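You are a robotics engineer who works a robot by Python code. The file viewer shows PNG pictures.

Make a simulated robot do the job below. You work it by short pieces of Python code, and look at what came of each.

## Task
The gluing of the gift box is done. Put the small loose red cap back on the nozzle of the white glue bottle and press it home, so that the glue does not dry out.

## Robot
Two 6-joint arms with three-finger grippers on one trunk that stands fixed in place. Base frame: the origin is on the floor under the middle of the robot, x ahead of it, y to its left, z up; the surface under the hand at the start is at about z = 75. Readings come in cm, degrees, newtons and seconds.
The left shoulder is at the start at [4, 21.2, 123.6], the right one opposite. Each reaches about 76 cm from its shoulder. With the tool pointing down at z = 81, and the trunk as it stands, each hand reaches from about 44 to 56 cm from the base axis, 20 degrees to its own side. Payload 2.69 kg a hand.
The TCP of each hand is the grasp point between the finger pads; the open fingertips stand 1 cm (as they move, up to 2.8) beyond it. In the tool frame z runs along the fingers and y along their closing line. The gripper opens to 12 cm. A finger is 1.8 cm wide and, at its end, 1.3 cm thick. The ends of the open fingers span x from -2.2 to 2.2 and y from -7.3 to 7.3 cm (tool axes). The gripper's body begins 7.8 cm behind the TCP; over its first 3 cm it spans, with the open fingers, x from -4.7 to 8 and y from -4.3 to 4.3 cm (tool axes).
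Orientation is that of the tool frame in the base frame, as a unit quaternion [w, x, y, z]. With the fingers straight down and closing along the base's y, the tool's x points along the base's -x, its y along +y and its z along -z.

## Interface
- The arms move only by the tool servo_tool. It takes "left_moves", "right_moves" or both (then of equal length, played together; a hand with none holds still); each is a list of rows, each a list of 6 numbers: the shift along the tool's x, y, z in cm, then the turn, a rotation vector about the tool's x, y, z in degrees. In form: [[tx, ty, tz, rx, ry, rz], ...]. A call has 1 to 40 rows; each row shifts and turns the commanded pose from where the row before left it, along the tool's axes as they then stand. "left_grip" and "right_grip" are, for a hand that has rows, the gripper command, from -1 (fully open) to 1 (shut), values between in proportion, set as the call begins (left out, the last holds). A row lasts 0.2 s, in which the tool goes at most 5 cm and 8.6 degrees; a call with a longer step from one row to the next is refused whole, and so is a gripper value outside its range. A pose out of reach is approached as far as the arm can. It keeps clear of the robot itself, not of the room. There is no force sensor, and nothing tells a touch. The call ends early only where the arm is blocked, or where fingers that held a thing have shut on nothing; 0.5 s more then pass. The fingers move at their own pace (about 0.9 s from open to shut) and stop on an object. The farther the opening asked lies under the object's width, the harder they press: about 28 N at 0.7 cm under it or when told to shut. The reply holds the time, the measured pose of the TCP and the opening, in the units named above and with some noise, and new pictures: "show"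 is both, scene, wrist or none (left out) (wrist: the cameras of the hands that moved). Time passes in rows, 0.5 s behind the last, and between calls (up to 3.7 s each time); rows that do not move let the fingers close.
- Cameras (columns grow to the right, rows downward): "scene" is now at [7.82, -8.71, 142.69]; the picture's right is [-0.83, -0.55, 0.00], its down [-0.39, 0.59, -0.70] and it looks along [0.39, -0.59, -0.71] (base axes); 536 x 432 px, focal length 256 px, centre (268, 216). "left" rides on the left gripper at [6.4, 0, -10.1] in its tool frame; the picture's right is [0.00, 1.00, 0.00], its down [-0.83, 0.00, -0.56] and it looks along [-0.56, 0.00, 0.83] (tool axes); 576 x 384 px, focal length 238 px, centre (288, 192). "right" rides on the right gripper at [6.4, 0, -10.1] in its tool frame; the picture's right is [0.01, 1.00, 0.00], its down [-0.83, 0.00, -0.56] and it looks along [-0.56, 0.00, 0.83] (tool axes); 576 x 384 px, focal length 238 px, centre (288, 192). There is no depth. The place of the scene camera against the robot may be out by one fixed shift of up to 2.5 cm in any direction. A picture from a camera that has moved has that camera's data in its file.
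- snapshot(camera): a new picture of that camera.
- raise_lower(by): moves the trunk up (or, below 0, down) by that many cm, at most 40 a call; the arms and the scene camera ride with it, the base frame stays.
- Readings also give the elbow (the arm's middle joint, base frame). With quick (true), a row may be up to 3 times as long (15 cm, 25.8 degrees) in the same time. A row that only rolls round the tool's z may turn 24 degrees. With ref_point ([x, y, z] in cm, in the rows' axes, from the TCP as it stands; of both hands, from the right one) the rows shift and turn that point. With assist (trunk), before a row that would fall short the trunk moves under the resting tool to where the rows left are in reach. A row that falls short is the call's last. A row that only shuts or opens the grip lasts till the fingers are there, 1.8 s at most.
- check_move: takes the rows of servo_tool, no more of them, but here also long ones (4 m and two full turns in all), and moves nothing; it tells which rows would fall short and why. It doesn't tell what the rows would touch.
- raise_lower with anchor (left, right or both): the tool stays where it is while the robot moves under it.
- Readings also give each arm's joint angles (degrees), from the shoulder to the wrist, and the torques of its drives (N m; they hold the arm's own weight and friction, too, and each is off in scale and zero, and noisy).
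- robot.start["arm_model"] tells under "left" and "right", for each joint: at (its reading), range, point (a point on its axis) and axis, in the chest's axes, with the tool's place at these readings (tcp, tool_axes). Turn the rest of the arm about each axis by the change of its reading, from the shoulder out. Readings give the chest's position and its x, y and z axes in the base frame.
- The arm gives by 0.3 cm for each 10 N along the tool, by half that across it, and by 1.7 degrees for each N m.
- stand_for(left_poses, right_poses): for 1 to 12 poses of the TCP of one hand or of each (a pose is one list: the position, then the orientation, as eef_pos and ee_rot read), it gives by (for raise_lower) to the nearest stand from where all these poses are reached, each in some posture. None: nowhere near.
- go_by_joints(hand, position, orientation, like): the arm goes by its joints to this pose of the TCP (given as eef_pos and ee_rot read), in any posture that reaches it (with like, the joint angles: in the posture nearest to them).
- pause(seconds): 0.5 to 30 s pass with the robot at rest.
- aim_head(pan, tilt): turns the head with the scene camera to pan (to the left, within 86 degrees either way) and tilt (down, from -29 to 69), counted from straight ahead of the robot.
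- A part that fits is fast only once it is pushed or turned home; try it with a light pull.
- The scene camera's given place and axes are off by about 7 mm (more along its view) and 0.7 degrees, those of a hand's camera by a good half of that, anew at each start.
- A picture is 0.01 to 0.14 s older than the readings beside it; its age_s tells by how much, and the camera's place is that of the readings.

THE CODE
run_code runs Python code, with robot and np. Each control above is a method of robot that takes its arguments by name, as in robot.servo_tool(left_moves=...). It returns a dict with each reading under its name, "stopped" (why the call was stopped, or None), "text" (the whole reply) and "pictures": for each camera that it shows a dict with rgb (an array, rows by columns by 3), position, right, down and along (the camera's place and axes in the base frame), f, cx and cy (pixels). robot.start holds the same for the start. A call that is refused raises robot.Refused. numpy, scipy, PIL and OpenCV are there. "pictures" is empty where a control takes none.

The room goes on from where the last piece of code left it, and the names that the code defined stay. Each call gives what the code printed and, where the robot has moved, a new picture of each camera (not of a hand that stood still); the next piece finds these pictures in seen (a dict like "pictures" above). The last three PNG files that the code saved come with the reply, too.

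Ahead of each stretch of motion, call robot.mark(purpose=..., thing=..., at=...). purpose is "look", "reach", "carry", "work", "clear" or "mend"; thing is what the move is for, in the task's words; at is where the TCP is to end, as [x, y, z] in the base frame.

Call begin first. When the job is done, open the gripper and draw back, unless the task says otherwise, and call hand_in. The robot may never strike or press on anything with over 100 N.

Request:
begin()

```text
The code runs in /workdir/runs/start0.
time: 0.0
left_eef_pos: [55.11, 21.22, 101.37]
left_ee_rot: [0.0, 0.0, 1.0, 0.0]
left_opening: 11.97
left_joint angles: [69.0, 0.0, 0.0, 46.1, 0.0, -115.1, 0.0]
left_joint torques: [17.08, -0.68, -0.05, 3.77, -0.04, 0.07, -0.06]
left_elbow: [32.43, 21.42, 115.58]
right_eef_pos: [30.58, -46.0, 108.32]
right_ee_rot: [0.0, 0.0, 1.0, 0.0]
right_opening: 12.02
right_joint angles: [0.0, 105.5, 0.0, 105.2, 105.0, -86.0, 14.6]
right_joint torques: [6.07, 10.1, 0.12, -0.61, -0.03, 0.12, -0.06]
right_elbow: [6.82, -49.16, 131.52]
trunk travel left (down, up): [-36.3, 13.4]
chest position: [-0.06, 0.07, 123.47]
chest axes: [[1.0, 0.0002, -0.0002], [-0.0002, 1.0, 0.0002], [0.0002, -0.0002, 1.0]]
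head pan, tilt: [-56.3, 45.3]
at 0 s; pictures: scene, right, left
```

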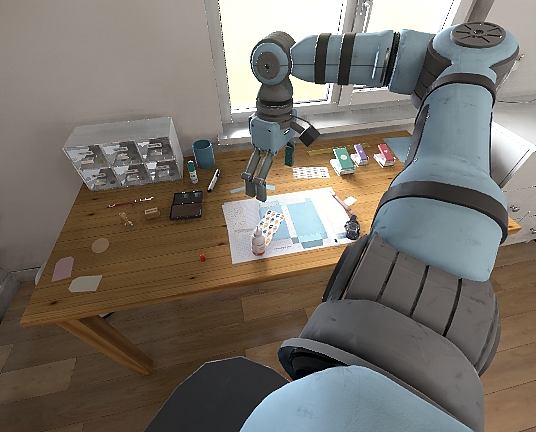

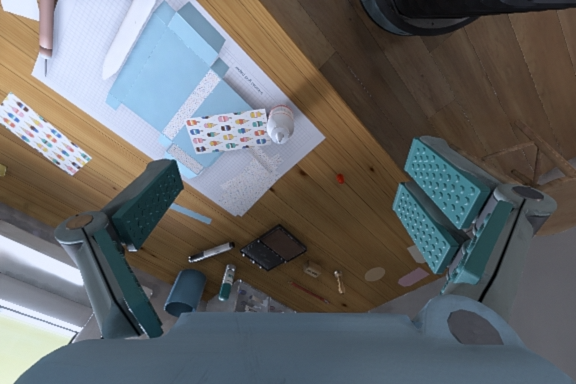

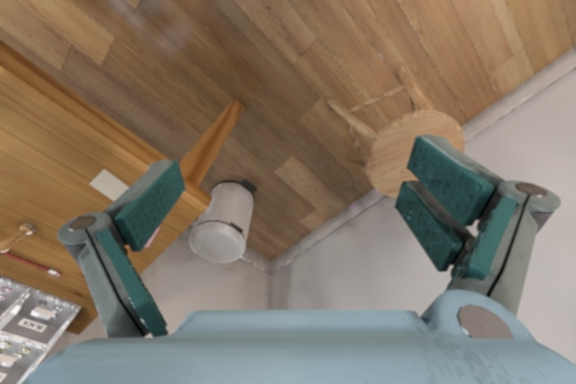

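```python
from PIL import Image
import json
S=robot.start
print(S.keys())
for k,p in S['pictures'].items():
    print(k,{a:b for a,b in p.items() if a!='rgb'})
print(S['arm_model'])
def crop(p,x0,y0,x1,y1,s,name):
    im=Image.fromarray(np.asarray(p['rgb']).astype(np.uint8)).crop((x0,y0,x1,y1)).resize(((x1-x0)*s,(y1-y0)*s),Image.BICUBIC); im.save(name)
crop(S['pictures']['scene'],185,210,285,280,10,'a.png')
crop(S['pictures']['right'],250,90,370,200,8,'b.png')
```

```text
dict_keys(['stopped', 'text', 'time', 'left_eef_pos', 'left_ee_rot', 'left_opening', 'left_joint angles', 'left_joint torques', 'left_elbow', 'right_eef_pos', 'right_ee_rot', 'right_opening', 'right_joint angles', 'right_joint torques', 'right_elbow', 'trunk travel left (down, up)', 'chest position', 'chest axes', 'head pan, tilt', 'pictures', 'arm_model'])
scene {'position': array([  7.82,  -8.71, 142.69]), 'right': array([-8.319e-01, -5.549e-01,  1.000e-04]), 'down': array([-0.3945,  0.5914, -0.7033]), 'along': array([ 0.3902, -0.5851, -0.7109]), 'f': 255.7, 'cx': 268.0, 'cy': 216.0, 'age_s': 0.036}
right {'position': array([ 24.07, -46.  , 118.43]), 'right': array([-5.2e-03,  1.0e+00, -9.0e-04]), 'down': array([0.8314, 0.0048, 0.5557]), 'along': array([ 0.5557,  0.0022, -0.8314]), 'f': 237.7, 'cx': 288.0, 'cy': 192.0, 'age_s': 0.044}
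left {'position': array([ 48.75,  21.12, 111.49]), 'right': array([ 0.0044,  1.    , -0.    ]), 'down': array([ 0.8304, -0.0036,  0.5572]), 'along': array([ 0.5572, -0.0024, -0.8304]), 'f': 237.7, 'cx': 288.0, 'cy': 192.0, 'age_s': 0.023}
{'left': {'at': [68.99, 0.01, 0.0, 46.13, 0.01, -115.12, 0.02], 'range': [[-66.0, 170.0], [-23.0, 147.0], [0.0, 0.0], [2.0, 144.0], [-164.0, 164.0], [-115.0, 115.0], [-172.0, 172.0]], 'point': [[3.98, 14.76, 0.01], [3.98, 21.23, 0.01], [12.19, 21.23, -3.14], [32.34, 21.23, -7.91], [40.43, 21.23, -7.17], [55.14, 21.23, -0.27], [55.14, 21.23, -5.77]], 'axis': [[0.0, -1.0, 0.0002], [0.3583, 0.0001, 0.9336], [0.0, 0.0, 0.0], [0.0001, -1.0, 0.0001], [-0.9053, -0.0001, -0.4248], [0.0, -1.0, 0.0003], [-0.0003, 0.0003, 1.0]], 'slides': [False, False, False, False, False, False, False], 'tcp': [55.14, 21.22, -22.31], 'tool_axes': [[-1.0, -0.0004, -0.0003], [-0.0004, 1.0, -0.0003], [0.0003, -0.0003, -1.0]]}, 'right': {'at': [0.04, 105.53, 0.0, 105.18, 105.02, -86.0, 14.62], 'range': [[-66.0, 170.0], [-23.0, 147.0], [0.0, 0.0], [2.0, 144.0], [-164.0, 164.0], [-115.0, 115.0], [-172.0, 172.0]], 'point': [[3.98, -14.72, 0.01], [3.98, -21.19, 0.01], [3.97, -29.66, 2.37], [6.74, -49.43, 7.87], [14.84, -50.08, 8.06], [30.52, -45.98, 6.93], [30.52, -45.98, 1.43]], 'axis': [[0.0, -1.0, 0.0002], [-1.0, 0.0, -0.0008], [0.0, 0.0, 0.0], [-0.0008, 0.2679, 0.9634], [0.9652, 0.2522, -0.0693], [0.2529, -0.9675, 0.0003], [0.0005, -0.0002, -1.0]], 'slides': [False, False, False, False, False, False, False], 'tcp': [30.53, -45.98, -15.11], 'tool_axes': [[-1.0, -0.0006, -0.0005], [-0.0006, 1.0, -0.0002], [0.0005, -0.0002, -1.0]]}}
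at 0 s; pictures: a.png, b.png
```

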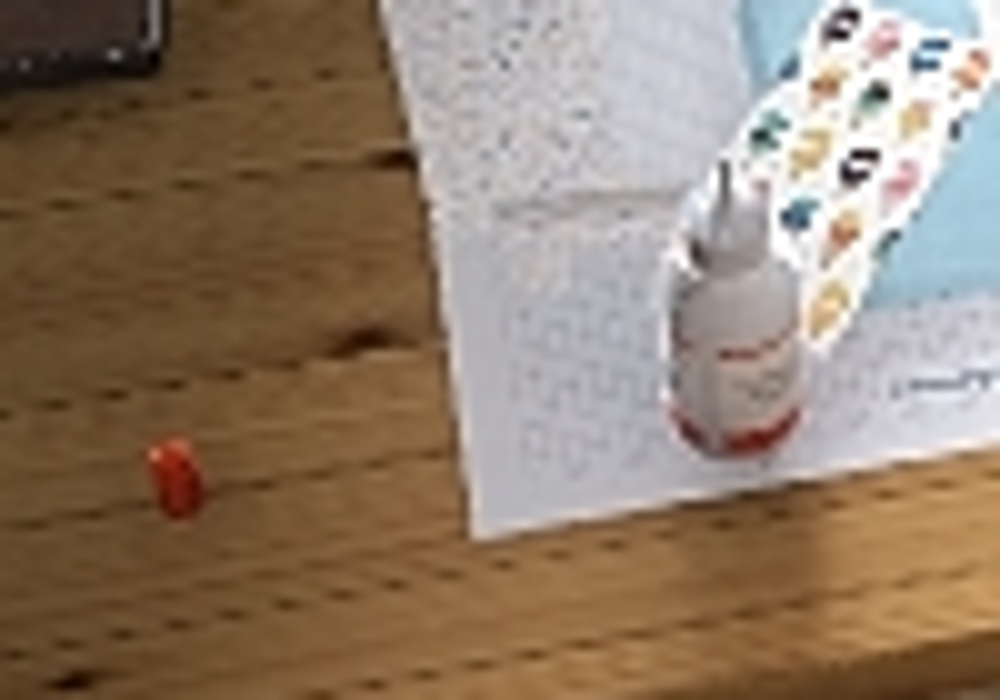

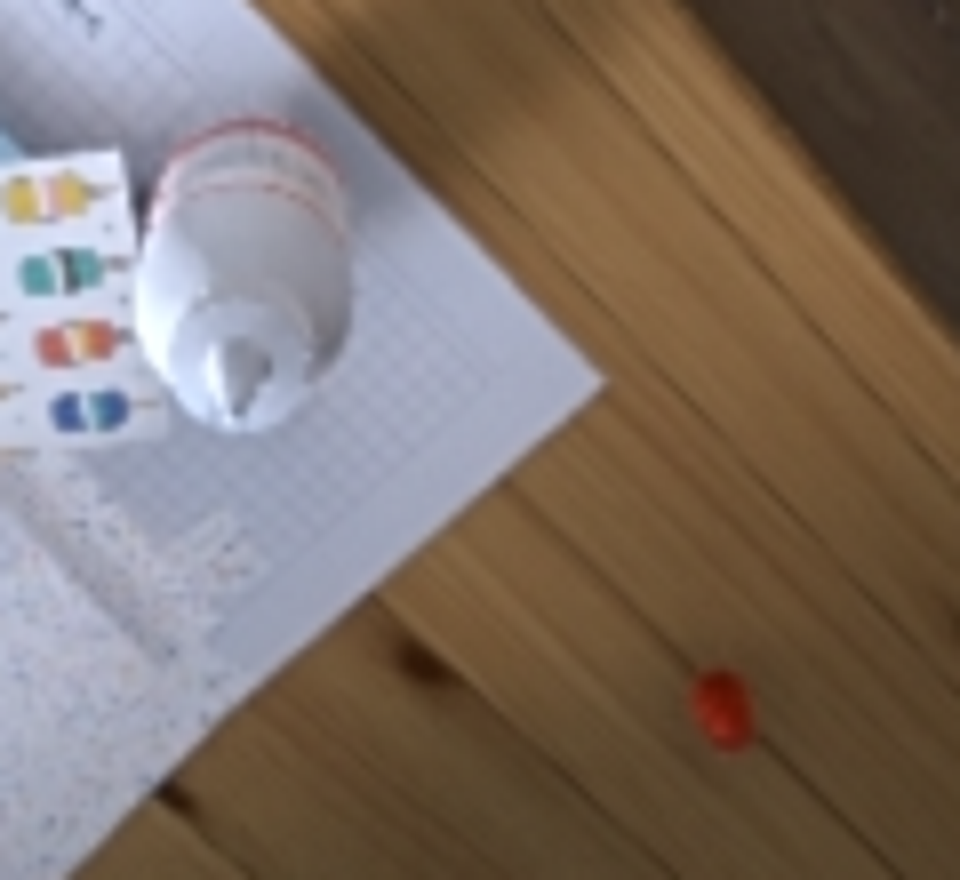

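```python
def ray(p,u,v):
    d=np.array(p['along'])+np.array(p['right'])*(u-p['cx'])/p['f']+np.array(p['down'])*(v-p['cy'])/p['f']
    return np.array(p['position'],float),d/np.linalg.norm(d)
def tri(rs):
    A=np.zeros((3,3));b=np.zeros(3)
    for o,d in rs:
        M=np.eye(3)-np.outer(d,d);A+=M;b+=M@o
    x=np.linalg.solve(A,b)
    return x,[round(float(np.linalg.norm(np.cross(x-o,d))),2) for o,d in rs]
def onz(p,u,v,z):
    o,d=ray(p,u,v);return o+d*(z-o[2])/d[2]
def proj(p,X):
    d=np.array(X)-p['position'];z=d@p['along']
    return np.array([p['cx']+p['f']*(d@p['right'])/z,p['cy']+p['f']*(d@p['down'])/z])
np.set_printoptions(precision=2,suppress=True)
sc=S['pictures']['scene'];r0=S['pictures']['right']
pts={'cap':((185+17.6,210+47.8),(250+722/8,90+710/8)),
'corner':((185+47.3,210+54.2),(250+609/8,90+380/8)),
'tip':((185+72.6,210+16.2),(250+238/8,90+412/8)),
'knot':((185+36.5,210+34.2),(250+422/8,90+662/8)),
'knot2':((185+39.8,210+15.8),(250+174/8,90+795/8)),
'base':((185+73.8,210+41),(250+250/8,90+215/8))}
for k,(a,b) in pts.items():
    print(k,tri([ray(sc,*a),ray(r0,*b)]),onz(sc,*a,75),onz(r0,*b,75))
for i in range(2):
    r=robot.snapshot(camera='right'); print(r['text'])
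```

```text
cap (array([ 48.65, -35.54,  78.46]), [0.89, 0.89]) [ 51.95 -37.11  75.  ] [ 49.66 -34.84  75.  ]
corner (array([ 40.11, -39.04,  78.13]), [0.7, 0.7]) [ 42.49 -40.5   75.  ] [ 40.57 -38.69  75.  ]
tip (array([ 36.01, -46.87,  90.32]), [0.67, 0.67]) [ 45.22 -58.08  75.  ] [ 41.42 -47.53  75.  ]
knot (array([ 47.59, -42.93,  78.03]), [0.9, 0.9]) [ 50.57 -44.68  75.  ] [ 48.25 -42.84  75.  ]
knot2 (array([ 51.32, -49.12,  78.62]), [1.05, 1.05]) [ 55.12 -51.71  75.  ] [ 52.43 -49.43  75.  ]
base (array([ 36.09, -46.94,  79.06]), [0.56, 0.56]) [ 38.52 -49.31  75.  ] [ 36.71 -47.2   75.  ]
taken
taken
at 0 s; pictures: none, as the robot has not moved
```

```python
q=[0,0,1,0]
poses=[[49.4,-35,76.5]+q,[49.4,-35,92]+q,[36.5,-47,93]+q,[36.5,-47,86]+q]
print(robot.stand_for(right_poses=poses))
print(robot.check_move(right_moves=[[-18.8,11,18,0,0,0],[0,0,14,0,0,0]])['text'])
from scipy.spatial.transform import Rotation as R
from scipy.optimize import least_squares
M=S['arm_model']['right']
def fk(qd):
    T=np.eye(4);pts=[]
    for i in range(7):
        a=np.array(M['axis'][i]);p=np.array(M['point'][i])
        pts.append(T[:3,:3]@p+T[:3,3])
        if np.linalg.norm(a)<.5: continue
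        Rm=R.from_rotvec(a/np.linalg.norm(a)*np.radians(qd[i]-M['at'][i])).as_matrix()
        A=np.eye(4);A[:3,:3]=Rm;A[:3,3]=p-Rm@p;T=T@A
    return T[:3,:3]@M['tcp']+T[:3,3],T[:3,:3]@np.array(M['tool_axes']).T,pts
R0=np.diag([-1.,1,-1])
def ik(P,Rt,dz,q0):
    def f(x):
        p,r,_=fk(x);return np.r_[p+[0,0,123.47+dz]-P,20*R.from_matrix(r@Rt.T).as_rotvec(),x[2]]
    s=least_squares(f,q0);return s.x,s.cost,fk(s.x)[2][3]+[0,0,123.47+dz]
for dz in (0,-5,-10,-15):
    q0=np.array(M['at'])
    for P in ([40,-40,100+dz],[49.4,-35,88],[49.4,-35,76.5],[49.4,-35,92],[36.5,-47,93],[36.5,-47,86]):
        q0,c,e=ik(np.array(P),R0,dz,q0);print(dz,P,q0,round(c,3),e)
```

```text
{'stopped': None, 'text': 'by: None', 'by': None, 'pictures': {}}
right hand would fall short: row 1, 2 (row 1: joint 2 at its end (1 is at the shoulder); short by 10.8 cm and 0.0 degrees; another posture of the arm reaches the last pose; with assist the robot looks for a place from which the rows are in reach)
0 [40, -40, 100] [-44.33 142.05  -0.    93.54 139.78 -42.93   3.19] 0.0 [ 22.11 -39.21 138.09]
0 [49.4, -35, 88] [-79.54 161.87   0.    57.68 175.2  -42.39 -14.29] 0.0 [ 31.88 -30.31 125.82]
0 [49.4, -35, 76.5] [-113.24  165.     -0.     12.01  187.11  -55.48  -17.84] 0.005 [ 28.91 -28.77 109.77]
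0 [49.4, -35, 92] [-72.44 161.13   0.    62.65 171.98 -44.31 -12.28] 0.0 [ 31.26 -30.66 129.22]
0 [36.5, -47, 93] [-52.44 128.62  -0.    87.69 130.89 -39.05  -2.87] 0.0 [ 20.17 -44.09 132.45]
0 [36.5, -47, 86] [-69.46 134.11   0.    80.58 147.44 -27.91 -14.56] 0.0 [ 24.06 -42.23 128.06]
-5 [40, -40, 95] [-44.33 142.05  -0.    93.54 139.78 -42.93   3.19] 0.0 [ 22.11 -39.21 133.09]
-5 [49.4, -35, 88] [-70.78 160.98  -0.    63.58 171.29 -45.   -11.83] 0.0 [ 31.06 -30.74 124.99]
-5 [49.4, -35, 76.5] [-93.39 163.45  -0.    43.58 181.42 -43.19 -17.55] 0.0 [ 31.87 -29.54 114.06]
-5 [49.4, -35, 92] [-64.6  160.54   0.    66.2  169.   -48.47 -10.35] 0.0 [ 30.13 -30.95 127.84]
-5 [36.5, -47, 93] [-41.44 126.26   0.    90.16 126.16 -48.47   0.17] 0.0 [ 17.53 -44.82 129.65]
-5 [36.5, -47, 86] [-57.17 129.99   0.    86.11 134.27 -35.45  -5.16] 0.0 [ 21.31 -43.64 126.38]
-10 [40, -40, 90] [-44.33 142.05  -0.    93.54 139.78 -42.93   3.19] 0.0 [ 22.11 -39.21 128.09]
-10 [49.4, -35, 88] [-63.16 160.47  -0.    66.59 168.56 -49.49 -10.06] 0.0 [ 29.88 -30.98 123.49]
-10 [49.4, -35, 76.5] [-82.43 162.2   -0.    55.22 176.56 -42.06 -15.09] 0.0 [ 32.01 -30.15 114.42]
-10 [49.4, -35, 92] [-57.85 160.36   0.    67.16 167.26 -54.16  -9.26] 0.0 [ 28.82 -31.03 125.84]
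-10 [36.5, -47, 93] [-32.24 125.85  -0.    90.55 125.59 -57.45   0.52] 0.0 [ 15.48 -44.94 126.53]
-10 [36.5, -47, 86] [-45.67 126.99   0.    89.42 127.48 -44.69  -0.66] 0.0 [ 18.53 -44.6  123.84]
-15 [40, -40, 85] [-44.33 142.05  -0.    93.54 139.78 -42.93   3.19] 0.0 [ 22.11 -39.21 123.09]
-15 [49.4, -35, 88] [-56.64 160.38  -0.    67.05 167.06 -55.46  -9.14] 0.0 [ 28.56 -31.02 121.36]
-15 [49.4, -35, 76.5] [-73.29 161.21  -0.    62.14 172.35 -44.   -12.51] 0.0 [ 31.35 -30.62 113.82]
-15 [49.4, -35, 92] [-52.3  160.63  -0.    65.64 166.62 -61.15  -8.98] 0.0 [ 27.55 -30.9  123.21]
-15 [36.5, -47, 93] [-25.33 127.52  -0.    88.87 127.95 -65.38  -0.99] 0.0 [ 14.12 -44.43 123.44]
-15 [36.5, -47, 86] [-35.67 125.76   0.    90.64 125.4  -53.97   0.64] 0.0 [ 16.22 -44.97 120.79]
at 0 s; pictures: scene
```

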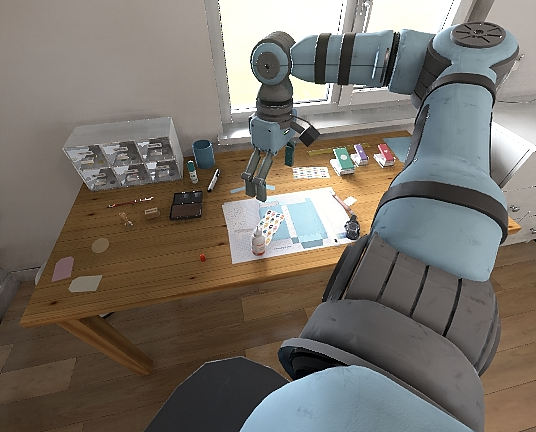

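```python
rng=np.array(M['range']);lo=rng[:,0].copy();hi=rng[:,1].copy();lo[2]=-1e-3;hi[2]=1e-3
def ikb(P,Rt,dz,q0):
    def f(x):
        p,r,_=fk(x);return np.r_[p+[0,0,123.47+dz]-P,20*R.from_matrix(r@Rt.T).as_rotvec()]
    s=least_squares(f,np.clip(q0,lo+1e-4,hi-1e-4),bounds=(lo,hi),max_nfev=40);return s.x,np.sqrt(2*s.cost),fk(s.x)[2][3]+[0,0,123.47+dz]
import time
t=time.time()
seeds=[np.array(M['at']),np.array([60,15,0,50,20,-100,0.]),np.array([60,15,0,50,-20,-100,0.])]
for P in ([49.4,-35,76.5],[49.4,-35,91],[36.5,-47,92],[36.5,-47,86]):
    print(P)
    for dz in (10,5,0,-5,-10,-15,-25):
        for s in seeds[:2]:
            x,c,e=ik(np.array(P),R0,dz,s)
            print('  ',dz,x.round(0),round(c,2),e.round(0),'OK' if c<.01 and np.all(x>=lo-.1) and np.all(x<=hi+.1) else '')
print(time.time()-t)
```

```text
[49.4, -35, 76.5]
   10 [ 45.  13.  -0.  12.  11. -51. -15.] 8.8 [ 26. -28. 115.] 
   10 [ 45.  13.  -0.  12.  11. -51. -15.] 8.8 [ 26. -28. 115.] 
   5 [ 50.  14.   0.  12.  10. -60. -15.] 1.9 [ 28. -28. 112.] 
   5 [ 50.  14.   0.  12.  10. -60. -15.] 1.9 [ 28. -28. 112.] 
   0 [ 56.  15.  -0.  12.   9. -69. -16.] 0.0 [ 29. -29. 110.] OK
   0 [ 56.  15.   0.  12.   9. -69. -16.] 0.0 [ 29. -29. 110.] OK
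   -5 [ 46.  17.   0.  44.  11. -91. -12.] 0.0 [ 26. -30. 101.] OK
   -5 [ 46.  17.  -0.  44.  11. -91. -12.] 0.0 [ 26. -30. 101.] OK
   -10 [  46.   18.    0.   55.   13. -102.  -10.] 0.0 [ 26. -30.  96.] OK
   -10 [  46.   18.   -0.   55.   13. -102.  -10.] 0.0 [ 26. -30.  96.] OK
   -15 [-73. 161.  -0.  62. 172. -44. -13.] 0.0 [ 31. -31. 114.] 
   -15 [  49.   19.   -0.   62.   13. -112.   -9.] 0.0 [ 27. -31.  92.] OK
   -25 [-58. 160.  -0.  67. 167. -54.  -9.] 0.0 [ 29. -31. 111.] 
   -25 [  59.   20.    0.   67.   13. -127.   -9.] 0.0 [ 29. -31.  86.] 
[49.4, -35, 91]
   10 [ 46.  16.  -0.  42.  11. -89. -12.] 0.0 [ 26. -29. 116.] OK
   10 [ 46.  16.  -0.  42.  11. -89. -12.] 0.0 [ 26. -29. 116.] OK
   5 [  46.   18.   -0.   54.   12. -101.  -10.] 0.0 [ 26. -30. 111.] OK
   5 [  46.   18.    0.   54.   12. -101.  -10.] 0.0 [ 26. -30. 111.] OK
   0 [-74. 161.   0.  62. 173. -44. -13.] 0.0 [ 31. -31. 128.] 
   0 [  48.   19.    0.   62.   13. -111.   -9.] 0.0 [ 27. -31. 107.] OK
   -5 [-66. 161.  -0.  66. 169. -48. -11.] 0.0 [ 30. -31. 127.] 
   -5 [  52.   19.   -0.   66.   13. -119.   -9.] 0.0 [ 28. -31. 104.] 
   -10 [-59. 160.  -0.  67. 168. -53.  -9.] 0.0 [ 29. -31. 125.] 
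   -10 [  58.   20.    0.   67.   13. -126.   -9.] 0.0 [ 29. -31. 101.] 
   -15 [-53. 161.   0.  66. 167. -60.  -9.] 0.0 [ 28. -31. 123.] 
   -15 [  65.   19.    0.   66.   11. -132.  -10.] 0.0 [ 30. -31.  99.] 
   -25 [-46. 162.   0.  56. 167. -77. -10.] 0.0 [ 26. -30. 116.] 
   -25 [  82.   18.   -0.   56.    4. -138.  -15.] 0.0 [ 32. -30.  97.] 
[36.5, -47, 92]
   10 [-80. 138.  -0.  74. 163. -24. -26.] 0.0 [ 26. -41. 135.] 
   10 [ 18.  42.  -0.  74.  40. -96. -10.] 0.0 [ 13. -41. 114.] OK
   5 [-67. 133.  -0.  82. 144. -29. -12.] 0.0 [ 24. -43. 134.] 
   5 [  19.   47.   -0.   82.   45. -103.   -6.] 0.0 [ 13. -43. 110.] OK
   0 [-55. 129.   0.  87. 132. -37.  -4.] 0.0 [ 21. -44. 132.] OK
   0 [  22.   51.    0.   87.   50. -110.   -3.] 0.0 [ 14. -44. 107.] OK
   -5 [-44. 127.   0.  90. 127. -47.  -0.] 0.0 [ 18. -45. 129.] OK
   -5 [  28.   53.    0.   90.   53. -118.   -0.] 0.0 [ 15. -45. 104.] 
   -10 [-34. 126.  -0.  91. 125. -56.   1.] 0.0 [ 16. -45. 126.] OK
   -10 [  36.   54.   -0.   91.   55. -126.    1.] 0.0 [ 16. -45. 101.] 
   -15 [-27. 127.   0.  89. 127. -64.  -1.] 0.0 [ 14. -45. 123.] OK
   -15 [  46.   53.    0.   89.   52. -136.   -1.] 0.0 [ 19. -45.  98.] 
   -25 [-19. 134.   0.  80. 136. -78.  -7.] 0.0 [ 13. -42. 117.] OK
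   -25 [  70.   46.    0.   80.   32. -152.  -15.] 0.0 [ 24. -42.  94.] 
[36.5, -47, 86]
   10 [ 19.  37.  -0.  61.  34. -86. -17.] 0.0 [ 14. -39. 112.] OK
   10 [ 19.  37.   0.  61.  34. -86. -17.] 0.0 [ 14. -39. 112.] OK
   5 [-82. 139.  -0.  73. 167. -24. -29.] 0.0 [ 26. -41. 129.] 
   5 [ 18.  41.  -0.  73.  39. -94. -11.] 0.0 [ 13. -41. 108.] OK
   0 [-69. 134.   0.  81. 147. -28. -15.] 0.0 [ 24. -42. 128.] 
   0 [  19.   46.   -0.   81.   44. -102.   -7.] 0.0 [ 13. -42. 105.] OK
   -5 [-57. 130.  -0.  86. 134. -35.  -5.] 0.0 [ 21. -44. 126.] OK
   -5 [  22.   50.   -0.   86.   49. -109.   -3.] 0.0 [ 13. -44. 102.] OK
   -10 [-46. 127.   0.  89. 127. -45.  -1.] 0.0 [ 19. -45. 124.] OK
   -10 [  27.   53.   -0.   89.   53. -116.   -0.] 0.0 [ 14. -45.  99.] 
   -15 [-36. 126.  -0.  91. 125. -54.   1.] 0.0 [ 16. -45. 121.] OK
   -15 [  34.   54.    0.   91.   55. -124.    1.] 0.0 [ 16. -45.  96.] 
   -25 [-22. 129.  -0.  87. 130. -70.  -3.] 0.0 [ 14. -44. 115.] OK
   -25 [  55.   51.   -0.   87.   47. -143.   -4.] 0.0 [ 21. -44.  90.] 
0.914790153503418
at 0 s; pictures: none, as the robot has not moved
```

```python
qa=np.array(M['at'])
for P in ([49.2,-35,90],[48.5,-35,92]):
    qb,c,e=ik(np.array(P),R0,0,seeds[1]);print(qb,c)
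    for s in np.linspace(0,1,11):
        p,r,pts=fk(qa+(qb-qa)*s);print(round(s,1),p+[0,0,123.47],r[:,2],pts[3]+[0,0,123.47])
```

```text
[  47.07   18.65   -0.     61.44   13.38 -109.54   -9.33] 2.7909840612060774e-20
0.0 [ 30.53 -45.98 108.36] [ 0. -0. -1.] [  6.74 -49.43 131.34]
0.1 [ 32.39 -48.85 107.03] [ 0.09 -0.01 -1.  ] [  6.45 -50.29 127.2 ]
0.2 [ 34.08 -51.15 105.2 ] [ 0.16 -0.03 -0.99] [  6.86 -50.49 123.01]
0.3 [ 35.71 -52.67 102.91] [ 0.2  -0.04 -0.98] [  7.97 -50.01 118.97]
0.4 [ 37.39 -53.24 100.27] [ 0.22 -0.04 -0.98] [  9.72 -48.87 115.25]
0.5 [ 39.22 -52.72  97.48] [ 0.21 -0.03 -0.98] [ 12.   -47.1  112.02]
0.6 [ 41.2  -51.06  94.8 ] [ 0.19 -0.02 -0.98] [ 14.69 -44.73 109.41]
0.7 [ 43.3  -48.31  92.49] [ 0.16 -0.01 -0.99] [ 17.63 -41.82 107.52]
0.8 [ 45.43 -44.58  90.81] [ 0.11  0.01 -0.99] [ 20.66 -38.44 106.41]
0.9 [ 47.45 -40.07  89.94] [ 0.06  0.01 -1.  ] [ 23.57 -34.66 106.11]
1.0 [ 49.2 -35.   90. ] [-0. -0. -1.] [ 26.2  -30.57 106.59]
[  46.74   19.55    0.     66.8    14.61 -114.52   -8.32] 6.323235764364875e-20
0.0 [ 30.53 -45.98 108.36] [ 0. -0. -1.] [  6.74 -49.43 131.34]
0.1 [ 32.14 -48.65 107.01] [ 0.08 -0.01 -1.  ] [  6.45 -50.29 127.24]
0.2 [ 33.67 -50.73 105.22] [ 0.14 -0.03 -0.99] [  6.85 -50.49 123.1 ]
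0.3 [ 35.21 -52.06 103.04] [ 0.18 -0.04 -0.98] [  7.93 -50.04 119.09]
0.4 [ 36.85 -52.48 100.6 ] [ 0.19 -0.04 -0.98] [  9.64 -48.93 115.4 ]
0.5 [ 38.64 -51.9   98.08] [ 0.19 -0.03 -0.98] [ 11.89 -47.2  112.18]
0.6 [ 40.6  -50.28  95.7 ] [ 0.17 -0.02 -0.98] [ 14.54 -44.89 109.56]
0.7 [ 42.68 -47.65  93.72] [ 0.14 -0.01 -0.99] [ 17.45 -42.05 107.65]
0.8 [ 44.78 -44.11  92.34] [ 0.1   0.   -0.99] [ 20.45 -38.73 106.51]
0.9 [ 46.77 -39.82  91.73] [ 0.05  0.01 -1.  ] [ 23.35 -35.02 106.15]
1.0 [ 48.5 -35.   92. ] [-0. -0. -1.] [ 25.99 -31.   106.57]
at 0 s; pictures: none, as the robot has not moved
```

```python
robot.mark(purpose='reach',thing='small red cap',at=[49.2,-35,90.5])
r1=robot.go_by_joints(hand='right',position=[49.2,-35,90.5],orientation=[0,0,1,0],like=[47,19,0,62,13,-110,-9])
print(r1['text'])
```

```text
time: 2.5
left_eef_pos: [55.14, 21.22, 101.34]
left_ee_rot: [0.0, 0.0, 1.0, 0.0]
left_opening: 11.97
left_joint angles: [69.0, 0.0, 0.0, 46.0, 0.0, -115.0, 0.0]
left_joint torques: [17.24, -0.18, 0.13, 3.66, 0.06, 0.0, -0.04]
left_elbow: [32.43, 21.42, 115.58]
right_eef_pos: [49.25, -35.02, 90.52]
right_ee_rot: [-0.003, 0.002, 1.0, -0.003]
right_opening: 12.02
right_joint angles: [47.5, 18.4, 0.0, 61.6, 12.8, -110.4, -9.2]
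right_joint torques: [13.99, 3.11, 0.32, 5.05, 0.0, 0.01, -0.05]
right_elbow: [26.5, -30.5, 106.93]
trunk travel left (down, up): [-36.3, 13.4]
chest position: [-0.05, 0.1, 123.46]
chest axes: [[1.0, 0.0, -0.0003], [0.0, 1.0, -0.0001], [0.0003, 0.0001, 1.0]]
head pan, tilt: [-56.3, 45.3]
at 2 s; pictures: scene, right
```

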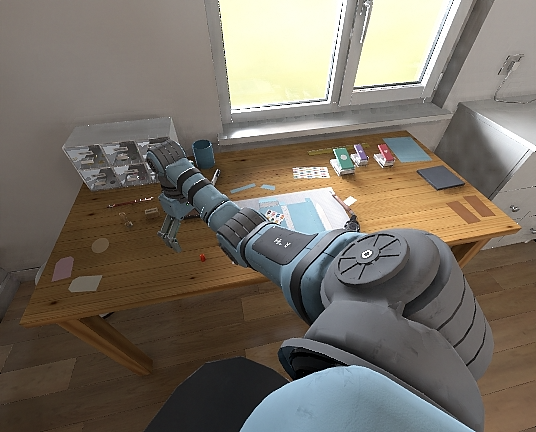

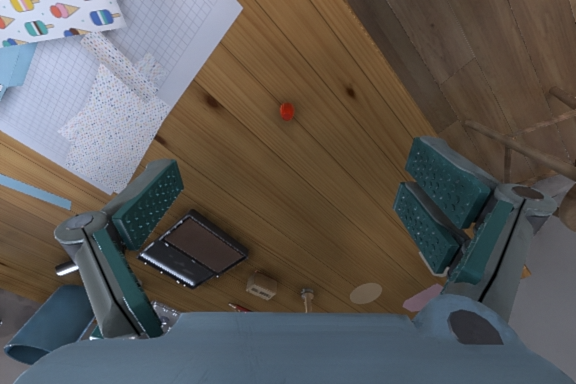

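```python
def avg(cam,n=8):
    ps=[robot.snapshot(camera=cam)['pictures'][cam] for i in range(n)]
    p=dict(ps[0])
    for k in ('rgb','position','right','down','along'):
        p[k]=np.mean([np.asarray(q[k],float) for q in ps],axis=0)
    print(cam,p['position'],np.std([q['position'] for q in ps],axis=0),np.degrees(np.std([q['along'] for q in ps],axis=0)))
    return p
p1=avg('right')
print({a:b for a,b in p1.items() if a!='rgb'})
crop(p1,262,87,312,137,16,'a.png')
crop(p1,140,0,380,160,5,'b.png')
crop(r0,315,154,365,204,16,'c.png')
```

```text
right [ 42.84 -34.86 100.72] [0. 0. 0.] [0. 0. 0.]
{'position': array([ 42.84, -34.86, 100.72]), 'right': array([-0.,  1., -0.]), 'down': array([0.83, 0.  , 0.55]), 'along': array([ 0.55, -0.  , -0.83]), 'f': 237.7, 'cx': 288.0, 'cy': 192.0, 'age_s': 0.021}
at 2 s; pictures: a.png, b.png, c.png
```

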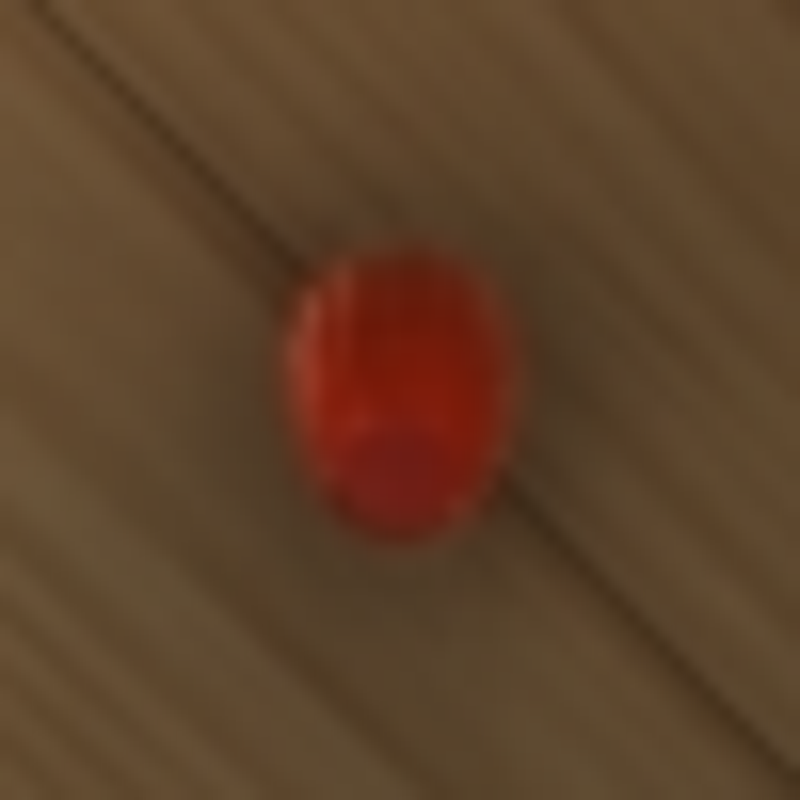

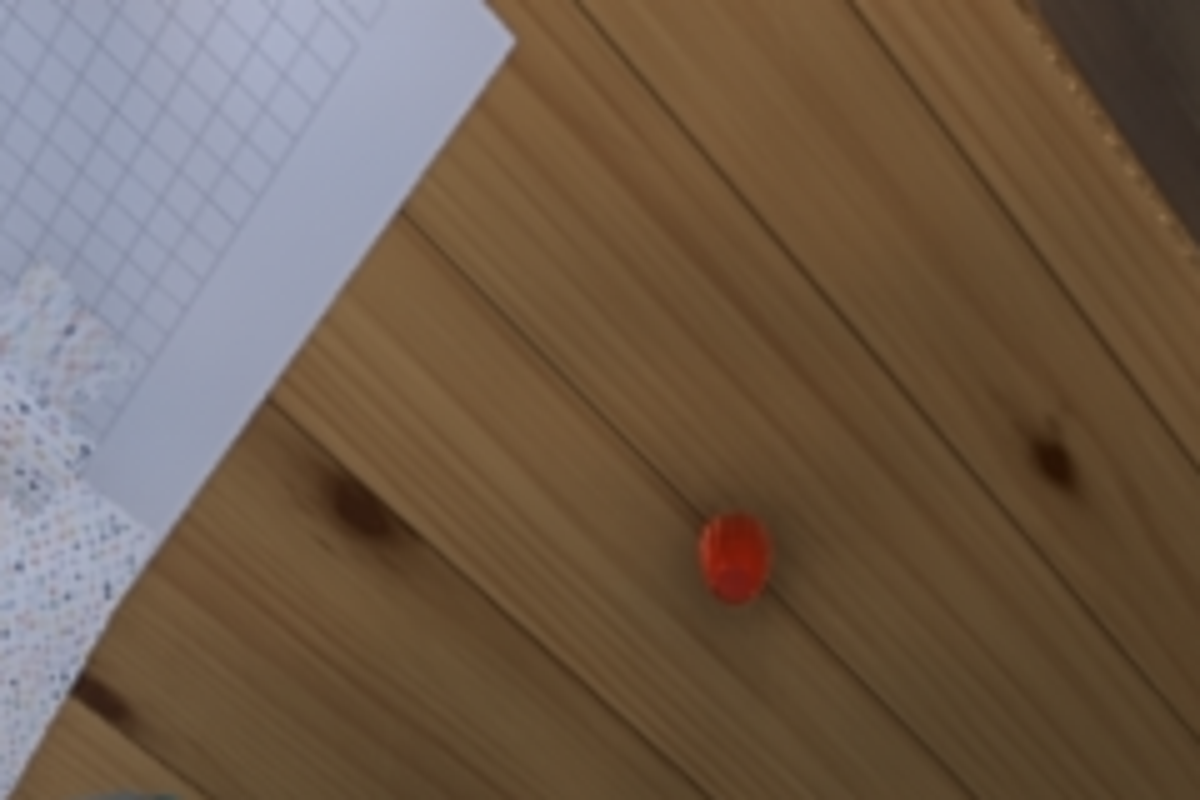

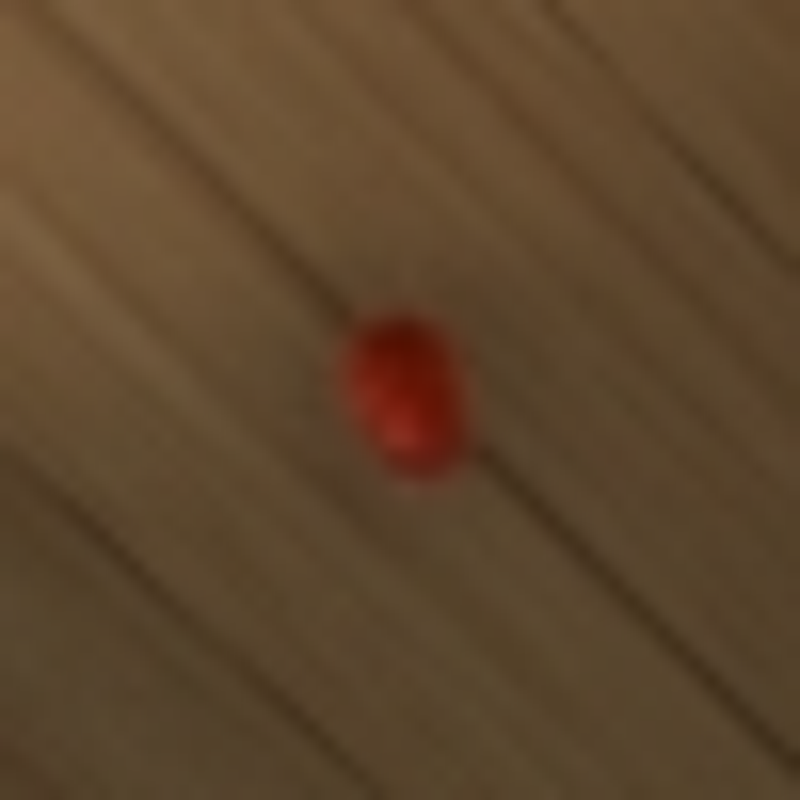

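```python
np.set_printoptions(precision=3,suppress=True)
pts={'corner':((140+517/5,41/5),(250+609/8,90+380/8)),
'knot':((140+362/5,510/5),(250+422/8,90+662/8)),
'knot2':((140+104/5,702/5),(250+174/8,90+795/8)),
'cap':((262+402/16,87+395/16),(315+407/16,154+397/16)),
'captop':((262+396/16,87+478/16),(315+423/16,154+448/16)),
'capbase':((262+404/16,87+360/16),(315+398/16,154+370/16))}
for k,(a,b) in pts.items():
    print(k,tri([ray(p1,*a),ray(r0,*b)]))
a=robot.snapshot(camera='right')['pictures']['right'];b=robot.snapshot(camera='right')['pictures']['right']
print(np.abs(a['rgb'].astype(float)-b['rgb']).mean(),a['position'],seen['right']['position'],a['along'],a['right'],a['down'])
import cv2
def ortho(p,z,x0,x1,y0,y1,res=0.05):
    xs=np.arange(x0,x1,res);ys=np.arange(y0,y1,res)
    X,Y=np.meshgrid(xs,ys,indexing='ij');P=np.stack([X,Y,np.full_like(X,z)],-1)-p['position']
    zz=P@p['along'];u=p['cx']+p['f']*(P@p['right'])/zz-.5;v=p['cy']+p['f']*(P@p['down'])/zz-.5
    return cv2.remap(np.asarray(p['rgb'],np.float32),u.astype(np.float32),v.astype(np.float32),cv2.INTER_CUBIC)
A=ortho(r0,75,38,60,-60,-25);B=ortho(p1,75,38,60,-60,-25)
Image.fromarray(np.clip(np.vstack([A,B]),0,255).astype(np.uint8)).save('a.png')
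def shift(A,B,i,j,h=25,s=20):
    t=A[i-h:i+h,j-h:j+h].mean(-1);w=B[i-h-s:i+h+s,j-h-s:j+h+s].mean(-1)
    c=cv2.matchTemplate(w,t,cv2.TM_CCOEFF_NORMED);k=np.unravel_index(c.argmax(),c.shape);return (np.array(k)-s)*.05,c.max()
for x,y in [(40.6,-38.7),(48.2,-42.8),(52.4,-49.4),(46,-49),(42,-54),(51,-55)]:
    print(x,y,shift(A,B,int((x-38)/.05),int((y+60)/.05)))
```

```text
corner (array([ 40.829, -38.733,  74.553]), [0.15, 0.15])
knot (array([ 48.709, -42.875,  74.411]), [0.14, 0.14])
knot2 (array([ 52.921, -49.545,  74.526]), [0.17, 0.17])
cap (array([ 49.474, -34.967,  75.439]), [0.08, 0.08])
captop (array([ 49.683, -34.959,  76.449]), [0.14, 0.14])
capbase (array([ 49.423, -34.967,  74.808]), [0.07, 0.07])
11.083824628665123 [ 42.84 -34.86 100.72] [ 42.84 -34.86 100.72] [ 0.552 -0.002 -0.834] [-0.002  1.    -0.004] [0.834 0.004 0.552]
40.6 -38.7 (array([ 1. , -0.7]), np.float32(0.6395596))
48.2 -42.8 (array([0.35, 0.  ]), np.float32(0.9793604))
52.4 -49.4 (array([ 0.3 , -0.05]), np.float32(0.9826847))
46 -49 (array([ 0.35, -0.05]), np.float32(0.61679405))
42 -54 (array([ 0.15, -0.35]), np.float32(0.92760336))
51 -55 (array([0.35, 0.  ]), np.float32(0.5887102))
at 2 s; pictures: a.png
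```

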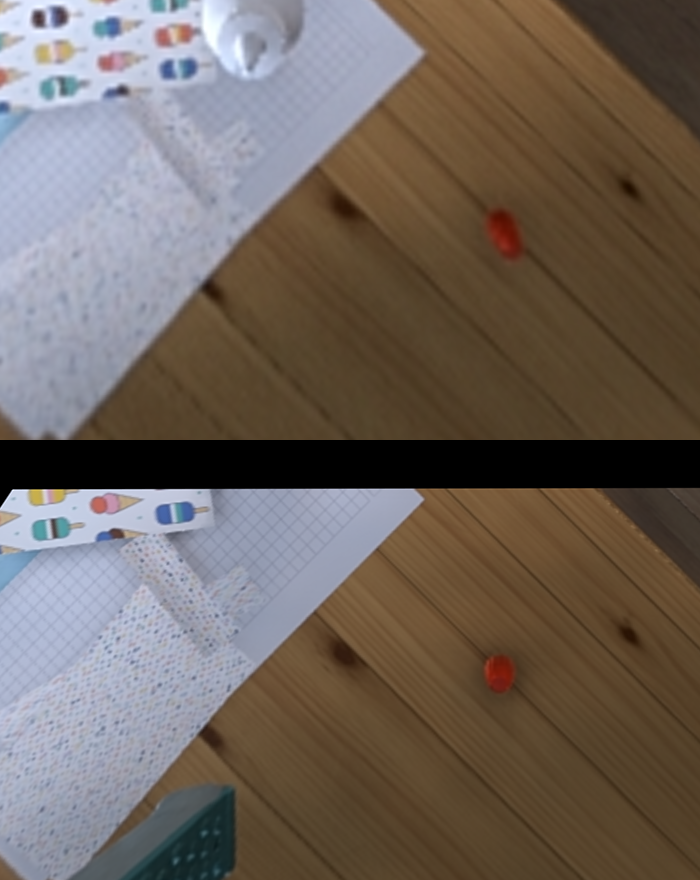

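```python
def brief(r):
    print('t',r['time'],'stop',r['stopped'],'pos',r['right_eef_pos'],'rot',r['right_ee_rot'],'open',r['right_opening'],'\n q',r['right_joint angles'],'tau',r['right_joint torques'],'chest',r['chest position'])
    p,Rm,_=fk(r['right_joint angles']);print(' fk',p+r['chest position'],np.degrees(R.from_matrix(Rm@R0.T).as_rotvec()))
def rows(d,n):
    s=np.linspace(0,1,n+1);s=0.5*s+0.5*(3*s**2-2*s**3);w=np.diff(s)
    t=R0.T@np.array(d,float)
    return [list(map(float,np.r_[t*k,0,0,0])) for k in w]
brief(r1)
robot.mark(purpose='reach',thing='small red cap',at=[49.45,-35,81])
r2=robot.servo_tool(right_moves=rows([0.2,0,-9.5],6),right_grip=0.42)
brief(r2)
p2=avg('right')
crop(p2,188,80,388,260,5,'a.png')
```

```text
t 2.5 stop None pos [49.25, -35.02, 90.52] rot [-0.003, 0.002, 1.0, -0.003] open 12.02 
 q [47.5, 18.4, 0.0, 61.6, 12.8, -110.4, -9.2] tau [13.99, 3.11, 0.32, 5.05, 0.0, 0.01, -0.05] chest [-0.05, 0.1, 123.46]
 fk [ 49.134 -34.802  90.356] [-0.265  0.347 -0.106]
t 4.1 stop None pos [49.28, -34.94, 80.79] rot [-0.002, 0.001, 1.0, 0.001] open 3.47 
 q [46.0, 16.2, 0.0, 41.8, 11.2, -89.1, -11.8] tau [13.74, 2.29, 0.37, 5.56, -0.04, 0.06, 0.02] chest [-0.05, 0.08, 123.46]
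 fk [ 49.26  -34.76   80.724] [ 0.037  0.115 -0.2  ]
right [ 42.95 -34.9   90.94] [0. 0. 0.] [0. 0. 0.]
at 4 s; pictures: scene, right, a.png
```

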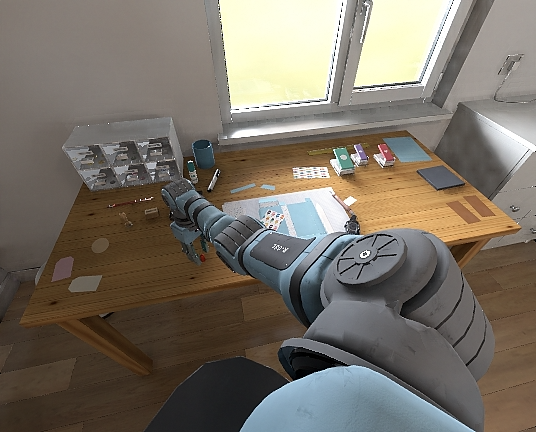

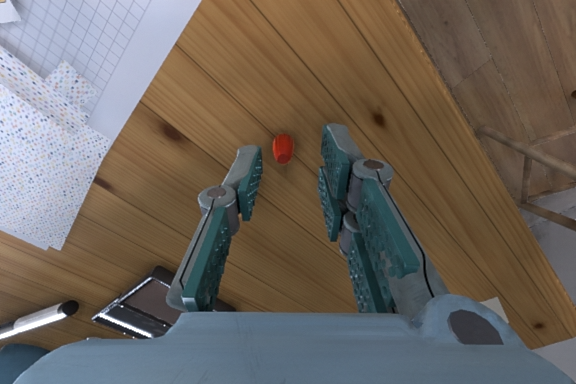

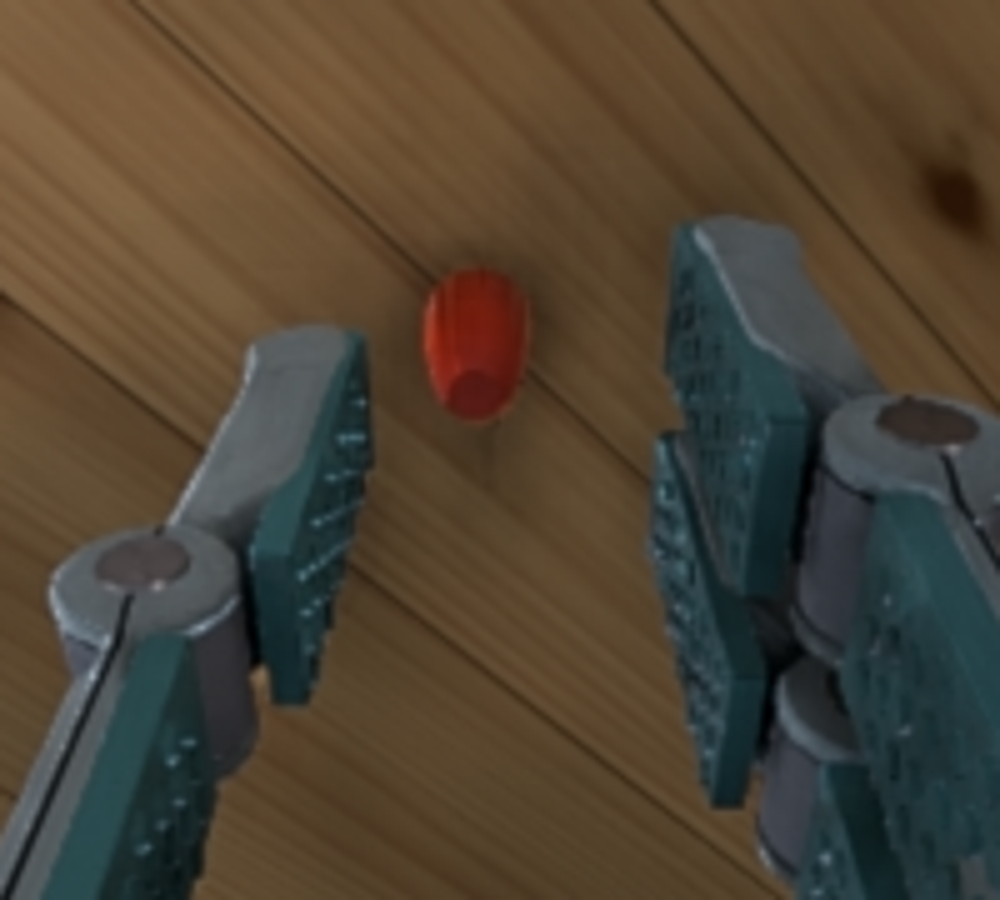

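```python
def q2R(q): return R.from_quat([q[1],q[2],q[3],q[0]]).as_matrix()
Rt=q2R(r2['right_ee_rot'])
C=np.array([Rt.T@p2[k] for k in('right','down','along')]);print(C,Rt.T@(p2['position']-r2['right_eef_pos']))
C=np.array([R0.T@r0[k] for k in('right','down','along')]);print(C)
for k,(a,b,c) in {'captop':((188+473/5,80+396/5),)+pts['captop'],'capbase':((188+478/5,80+320/5),)+pts['capbase']}.items():
    print(k,tri([ray(p2,*a),ray(p1,*b),ray(r0,*c)]),tri([ray(p2,*a),ray(p1,*b)]))
crop(p2,225,115,355,250,8,'a.png')
crop(p1,370,120,520,290,6,'b.png')
A=ortho(p1,74.6,38,60,-60,-25);B=ortho(p2,74.6,38,60,-60,-25)
Image.fromarray(np.clip(np.vstack([A,B]),0,255).astype(np.uint8)).save('c.png')
for x,y in [(48.6,-42.8),(52.8,-49.4),(46,-49),(43,-51),(51,-55),(47.8,-28.6),(50,-50)]:
    print(x,y,shift(A,B,int((x-38)/.05),int((y+60)/.05)))
```

```text
[[ 0.004  1.     0.001]
 [-0.83   0.004 -0.557]
 [-0.557  0.002  0.83 ]] [  6.371   0.048 -10.125]
[[ 0.005  1.     0.001]
 [-0.831  0.005 -0.556]
 [-0.556  0.002  0.831]]
captop (array([ 49.597, -35.072,  76.835]), [0.21, 0.07, 0.25]) (array([ 49.505, -35.129,  77.383]), [0.08, 0.08])
capbase (array([ 49.367, -35.053,  75.04 ]), [0.14, 0.05, 0.14]) (array([ 49.323, -35.094,  75.355]), [0.08, 0.08])
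48.6 -42.8 (array([ 0.05, -0.15]), np.float32(0.99365884))
52.8 -49.4 (array([ 0.05, -0.15]), np.float32(0.99122417))
46 -49 (array([ 0.05, -0.2 ]), np.float32(0.8485084))
43 -51 (array([1.  , 0.55]), np.float32(0.35974258))
51 -55 (array([0.35, 0.7 ]), np.float32(0.44711405))
47.8 -28.6 (array([ 0.05, -0.15]), np.float32(0.990903))
50 -50 (array([ 0.05, -0.15]), np.float32(0.95221835))
at 4 s; pictures: a.png, b.png, c.png
```

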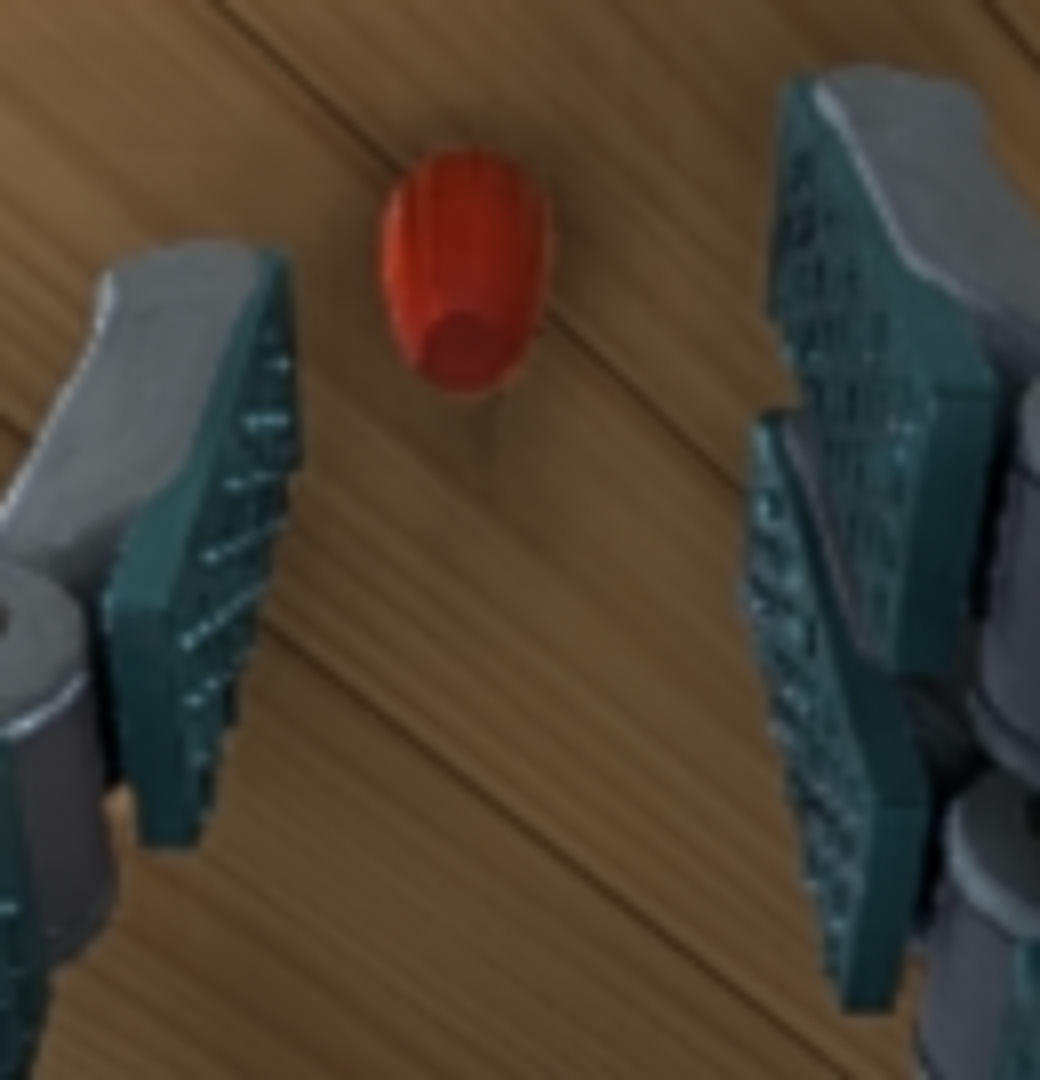

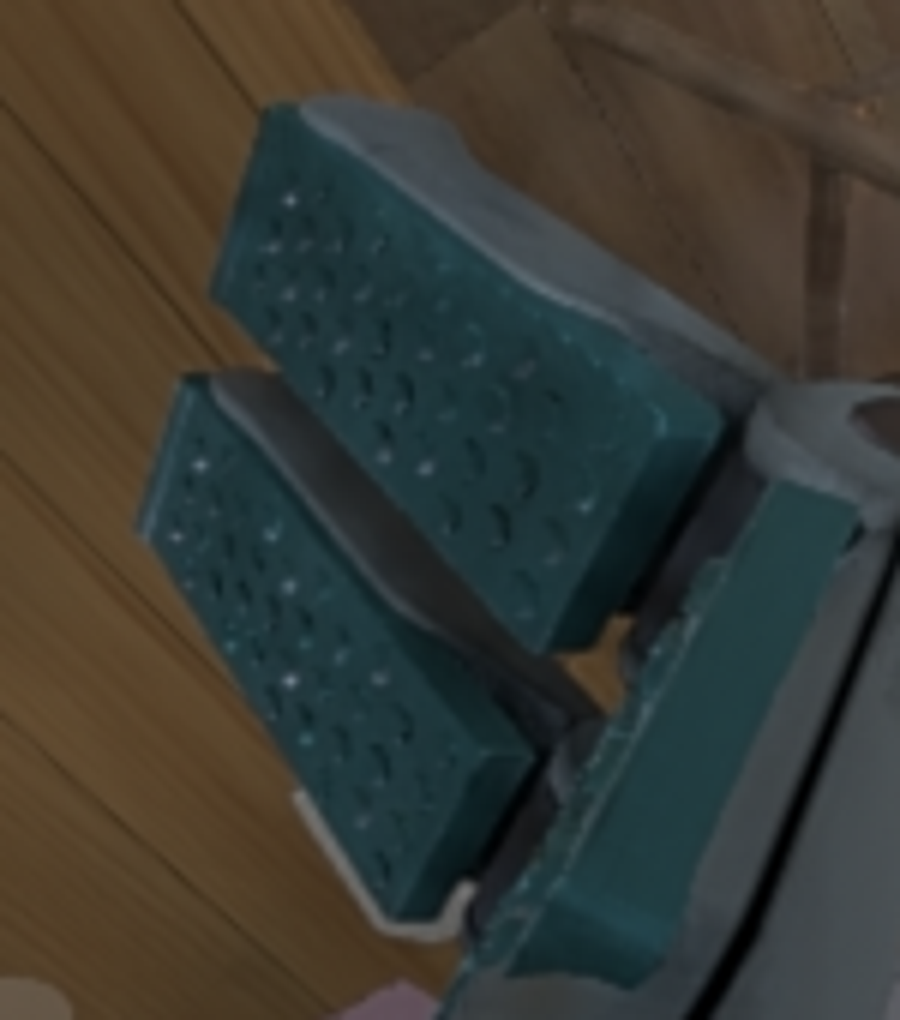

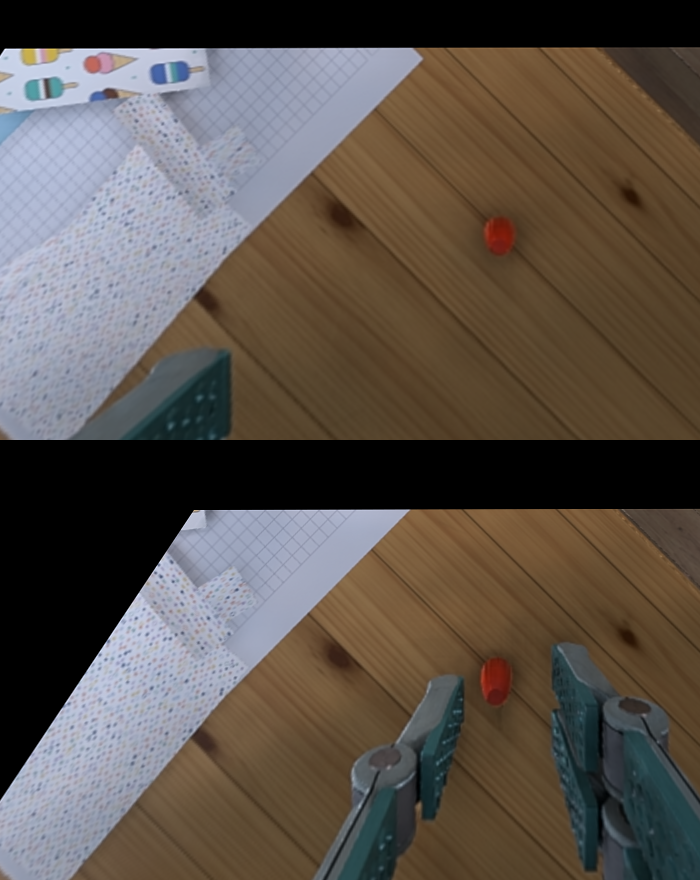

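```python
C=np.array([[0.0047,1,0.001],[-0.8308,0.0045,-0.5565],[-0.5565,0.002,0.8308]]);U,_,V=np.linalg.svd(C);C=U@V
pt=dict(position=np.array([6.4,0.03,-10.12]),right=C[0],down=C[1],along=C[2],f=237.7,cx=288.,cy=192.)
obs=np.array([(288,256),(303,465),(166,606),(196,847),(783,80),(767,315),(935,392),(893,672),(755,418),(741,605),(873,802),(843,1012)])/8+[225,115]
def model(x,g=3.47/2):
    ox,oy,zt,zb,w,s,dg=x;P=[]
    for cx_,sg in((0,-1),(s,1),(-s,1)):
        for z,gg in((zt,g),(zb,g+dg)):
            for e in(1,-1):P.append([ox+cx_+e*w/2,oy+sg*gg,z])
    return np.array([proj(pt,a) for a in P])
for g in (3.47/2,3.6/2,3.7/2):
    s=least_squares(lambda x:(model(x,g)-obs).ravel(),[0,0,2.5,-1,1.8,1.3,0]);print(g,s.x,np.abs(s.fun).max())
print('base near edge',onz(p2,225+470/8,115+148/8,74.6))
for z in(76.6,76.8,77,77.2):print(z,onz(p2,225+466/8,115+353/8,z))
print(onz(p2,225+381/8,115+250/8,75.6),onz(p2,225+553/8,115+250/8,75.6))
```

```text
1.735 [ 0.072  0.216  2.688 -1.844  1.684  1.28   0.182] 0.6559094406084256
1.8 [-0.165  0.222  3.167 -1.534  1.747  1.328  0.188] 0.6559094227723534
1.85 [-0.348  0.228  3.536 -1.295  1.795  1.365  0.194] 0.6559094182376413
base near edge [ 48.837 -35.166  74.6  ]
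76.6 [ 49.871 -35.18   76.6  ]
76.8 [ 49.775 -35.176  76.8  ]
77 [ 49.678 -35.172  77.   ]
77.2 [ 49.582 -35.168  77.2  ]
[ 49.382 -35.921  75.6  ] [ 49.38  -34.443  75.6  ]
at 4 s; pictures: none, as the robot has not moved
```

```python
pp=dict(p1);pp['rgb']=np.clip(p1['rgb']*1.7,0,255)
crop(pp,90,145,200,265,8,'a.png')
```

```text
at 4 s; pictures: a.png
```

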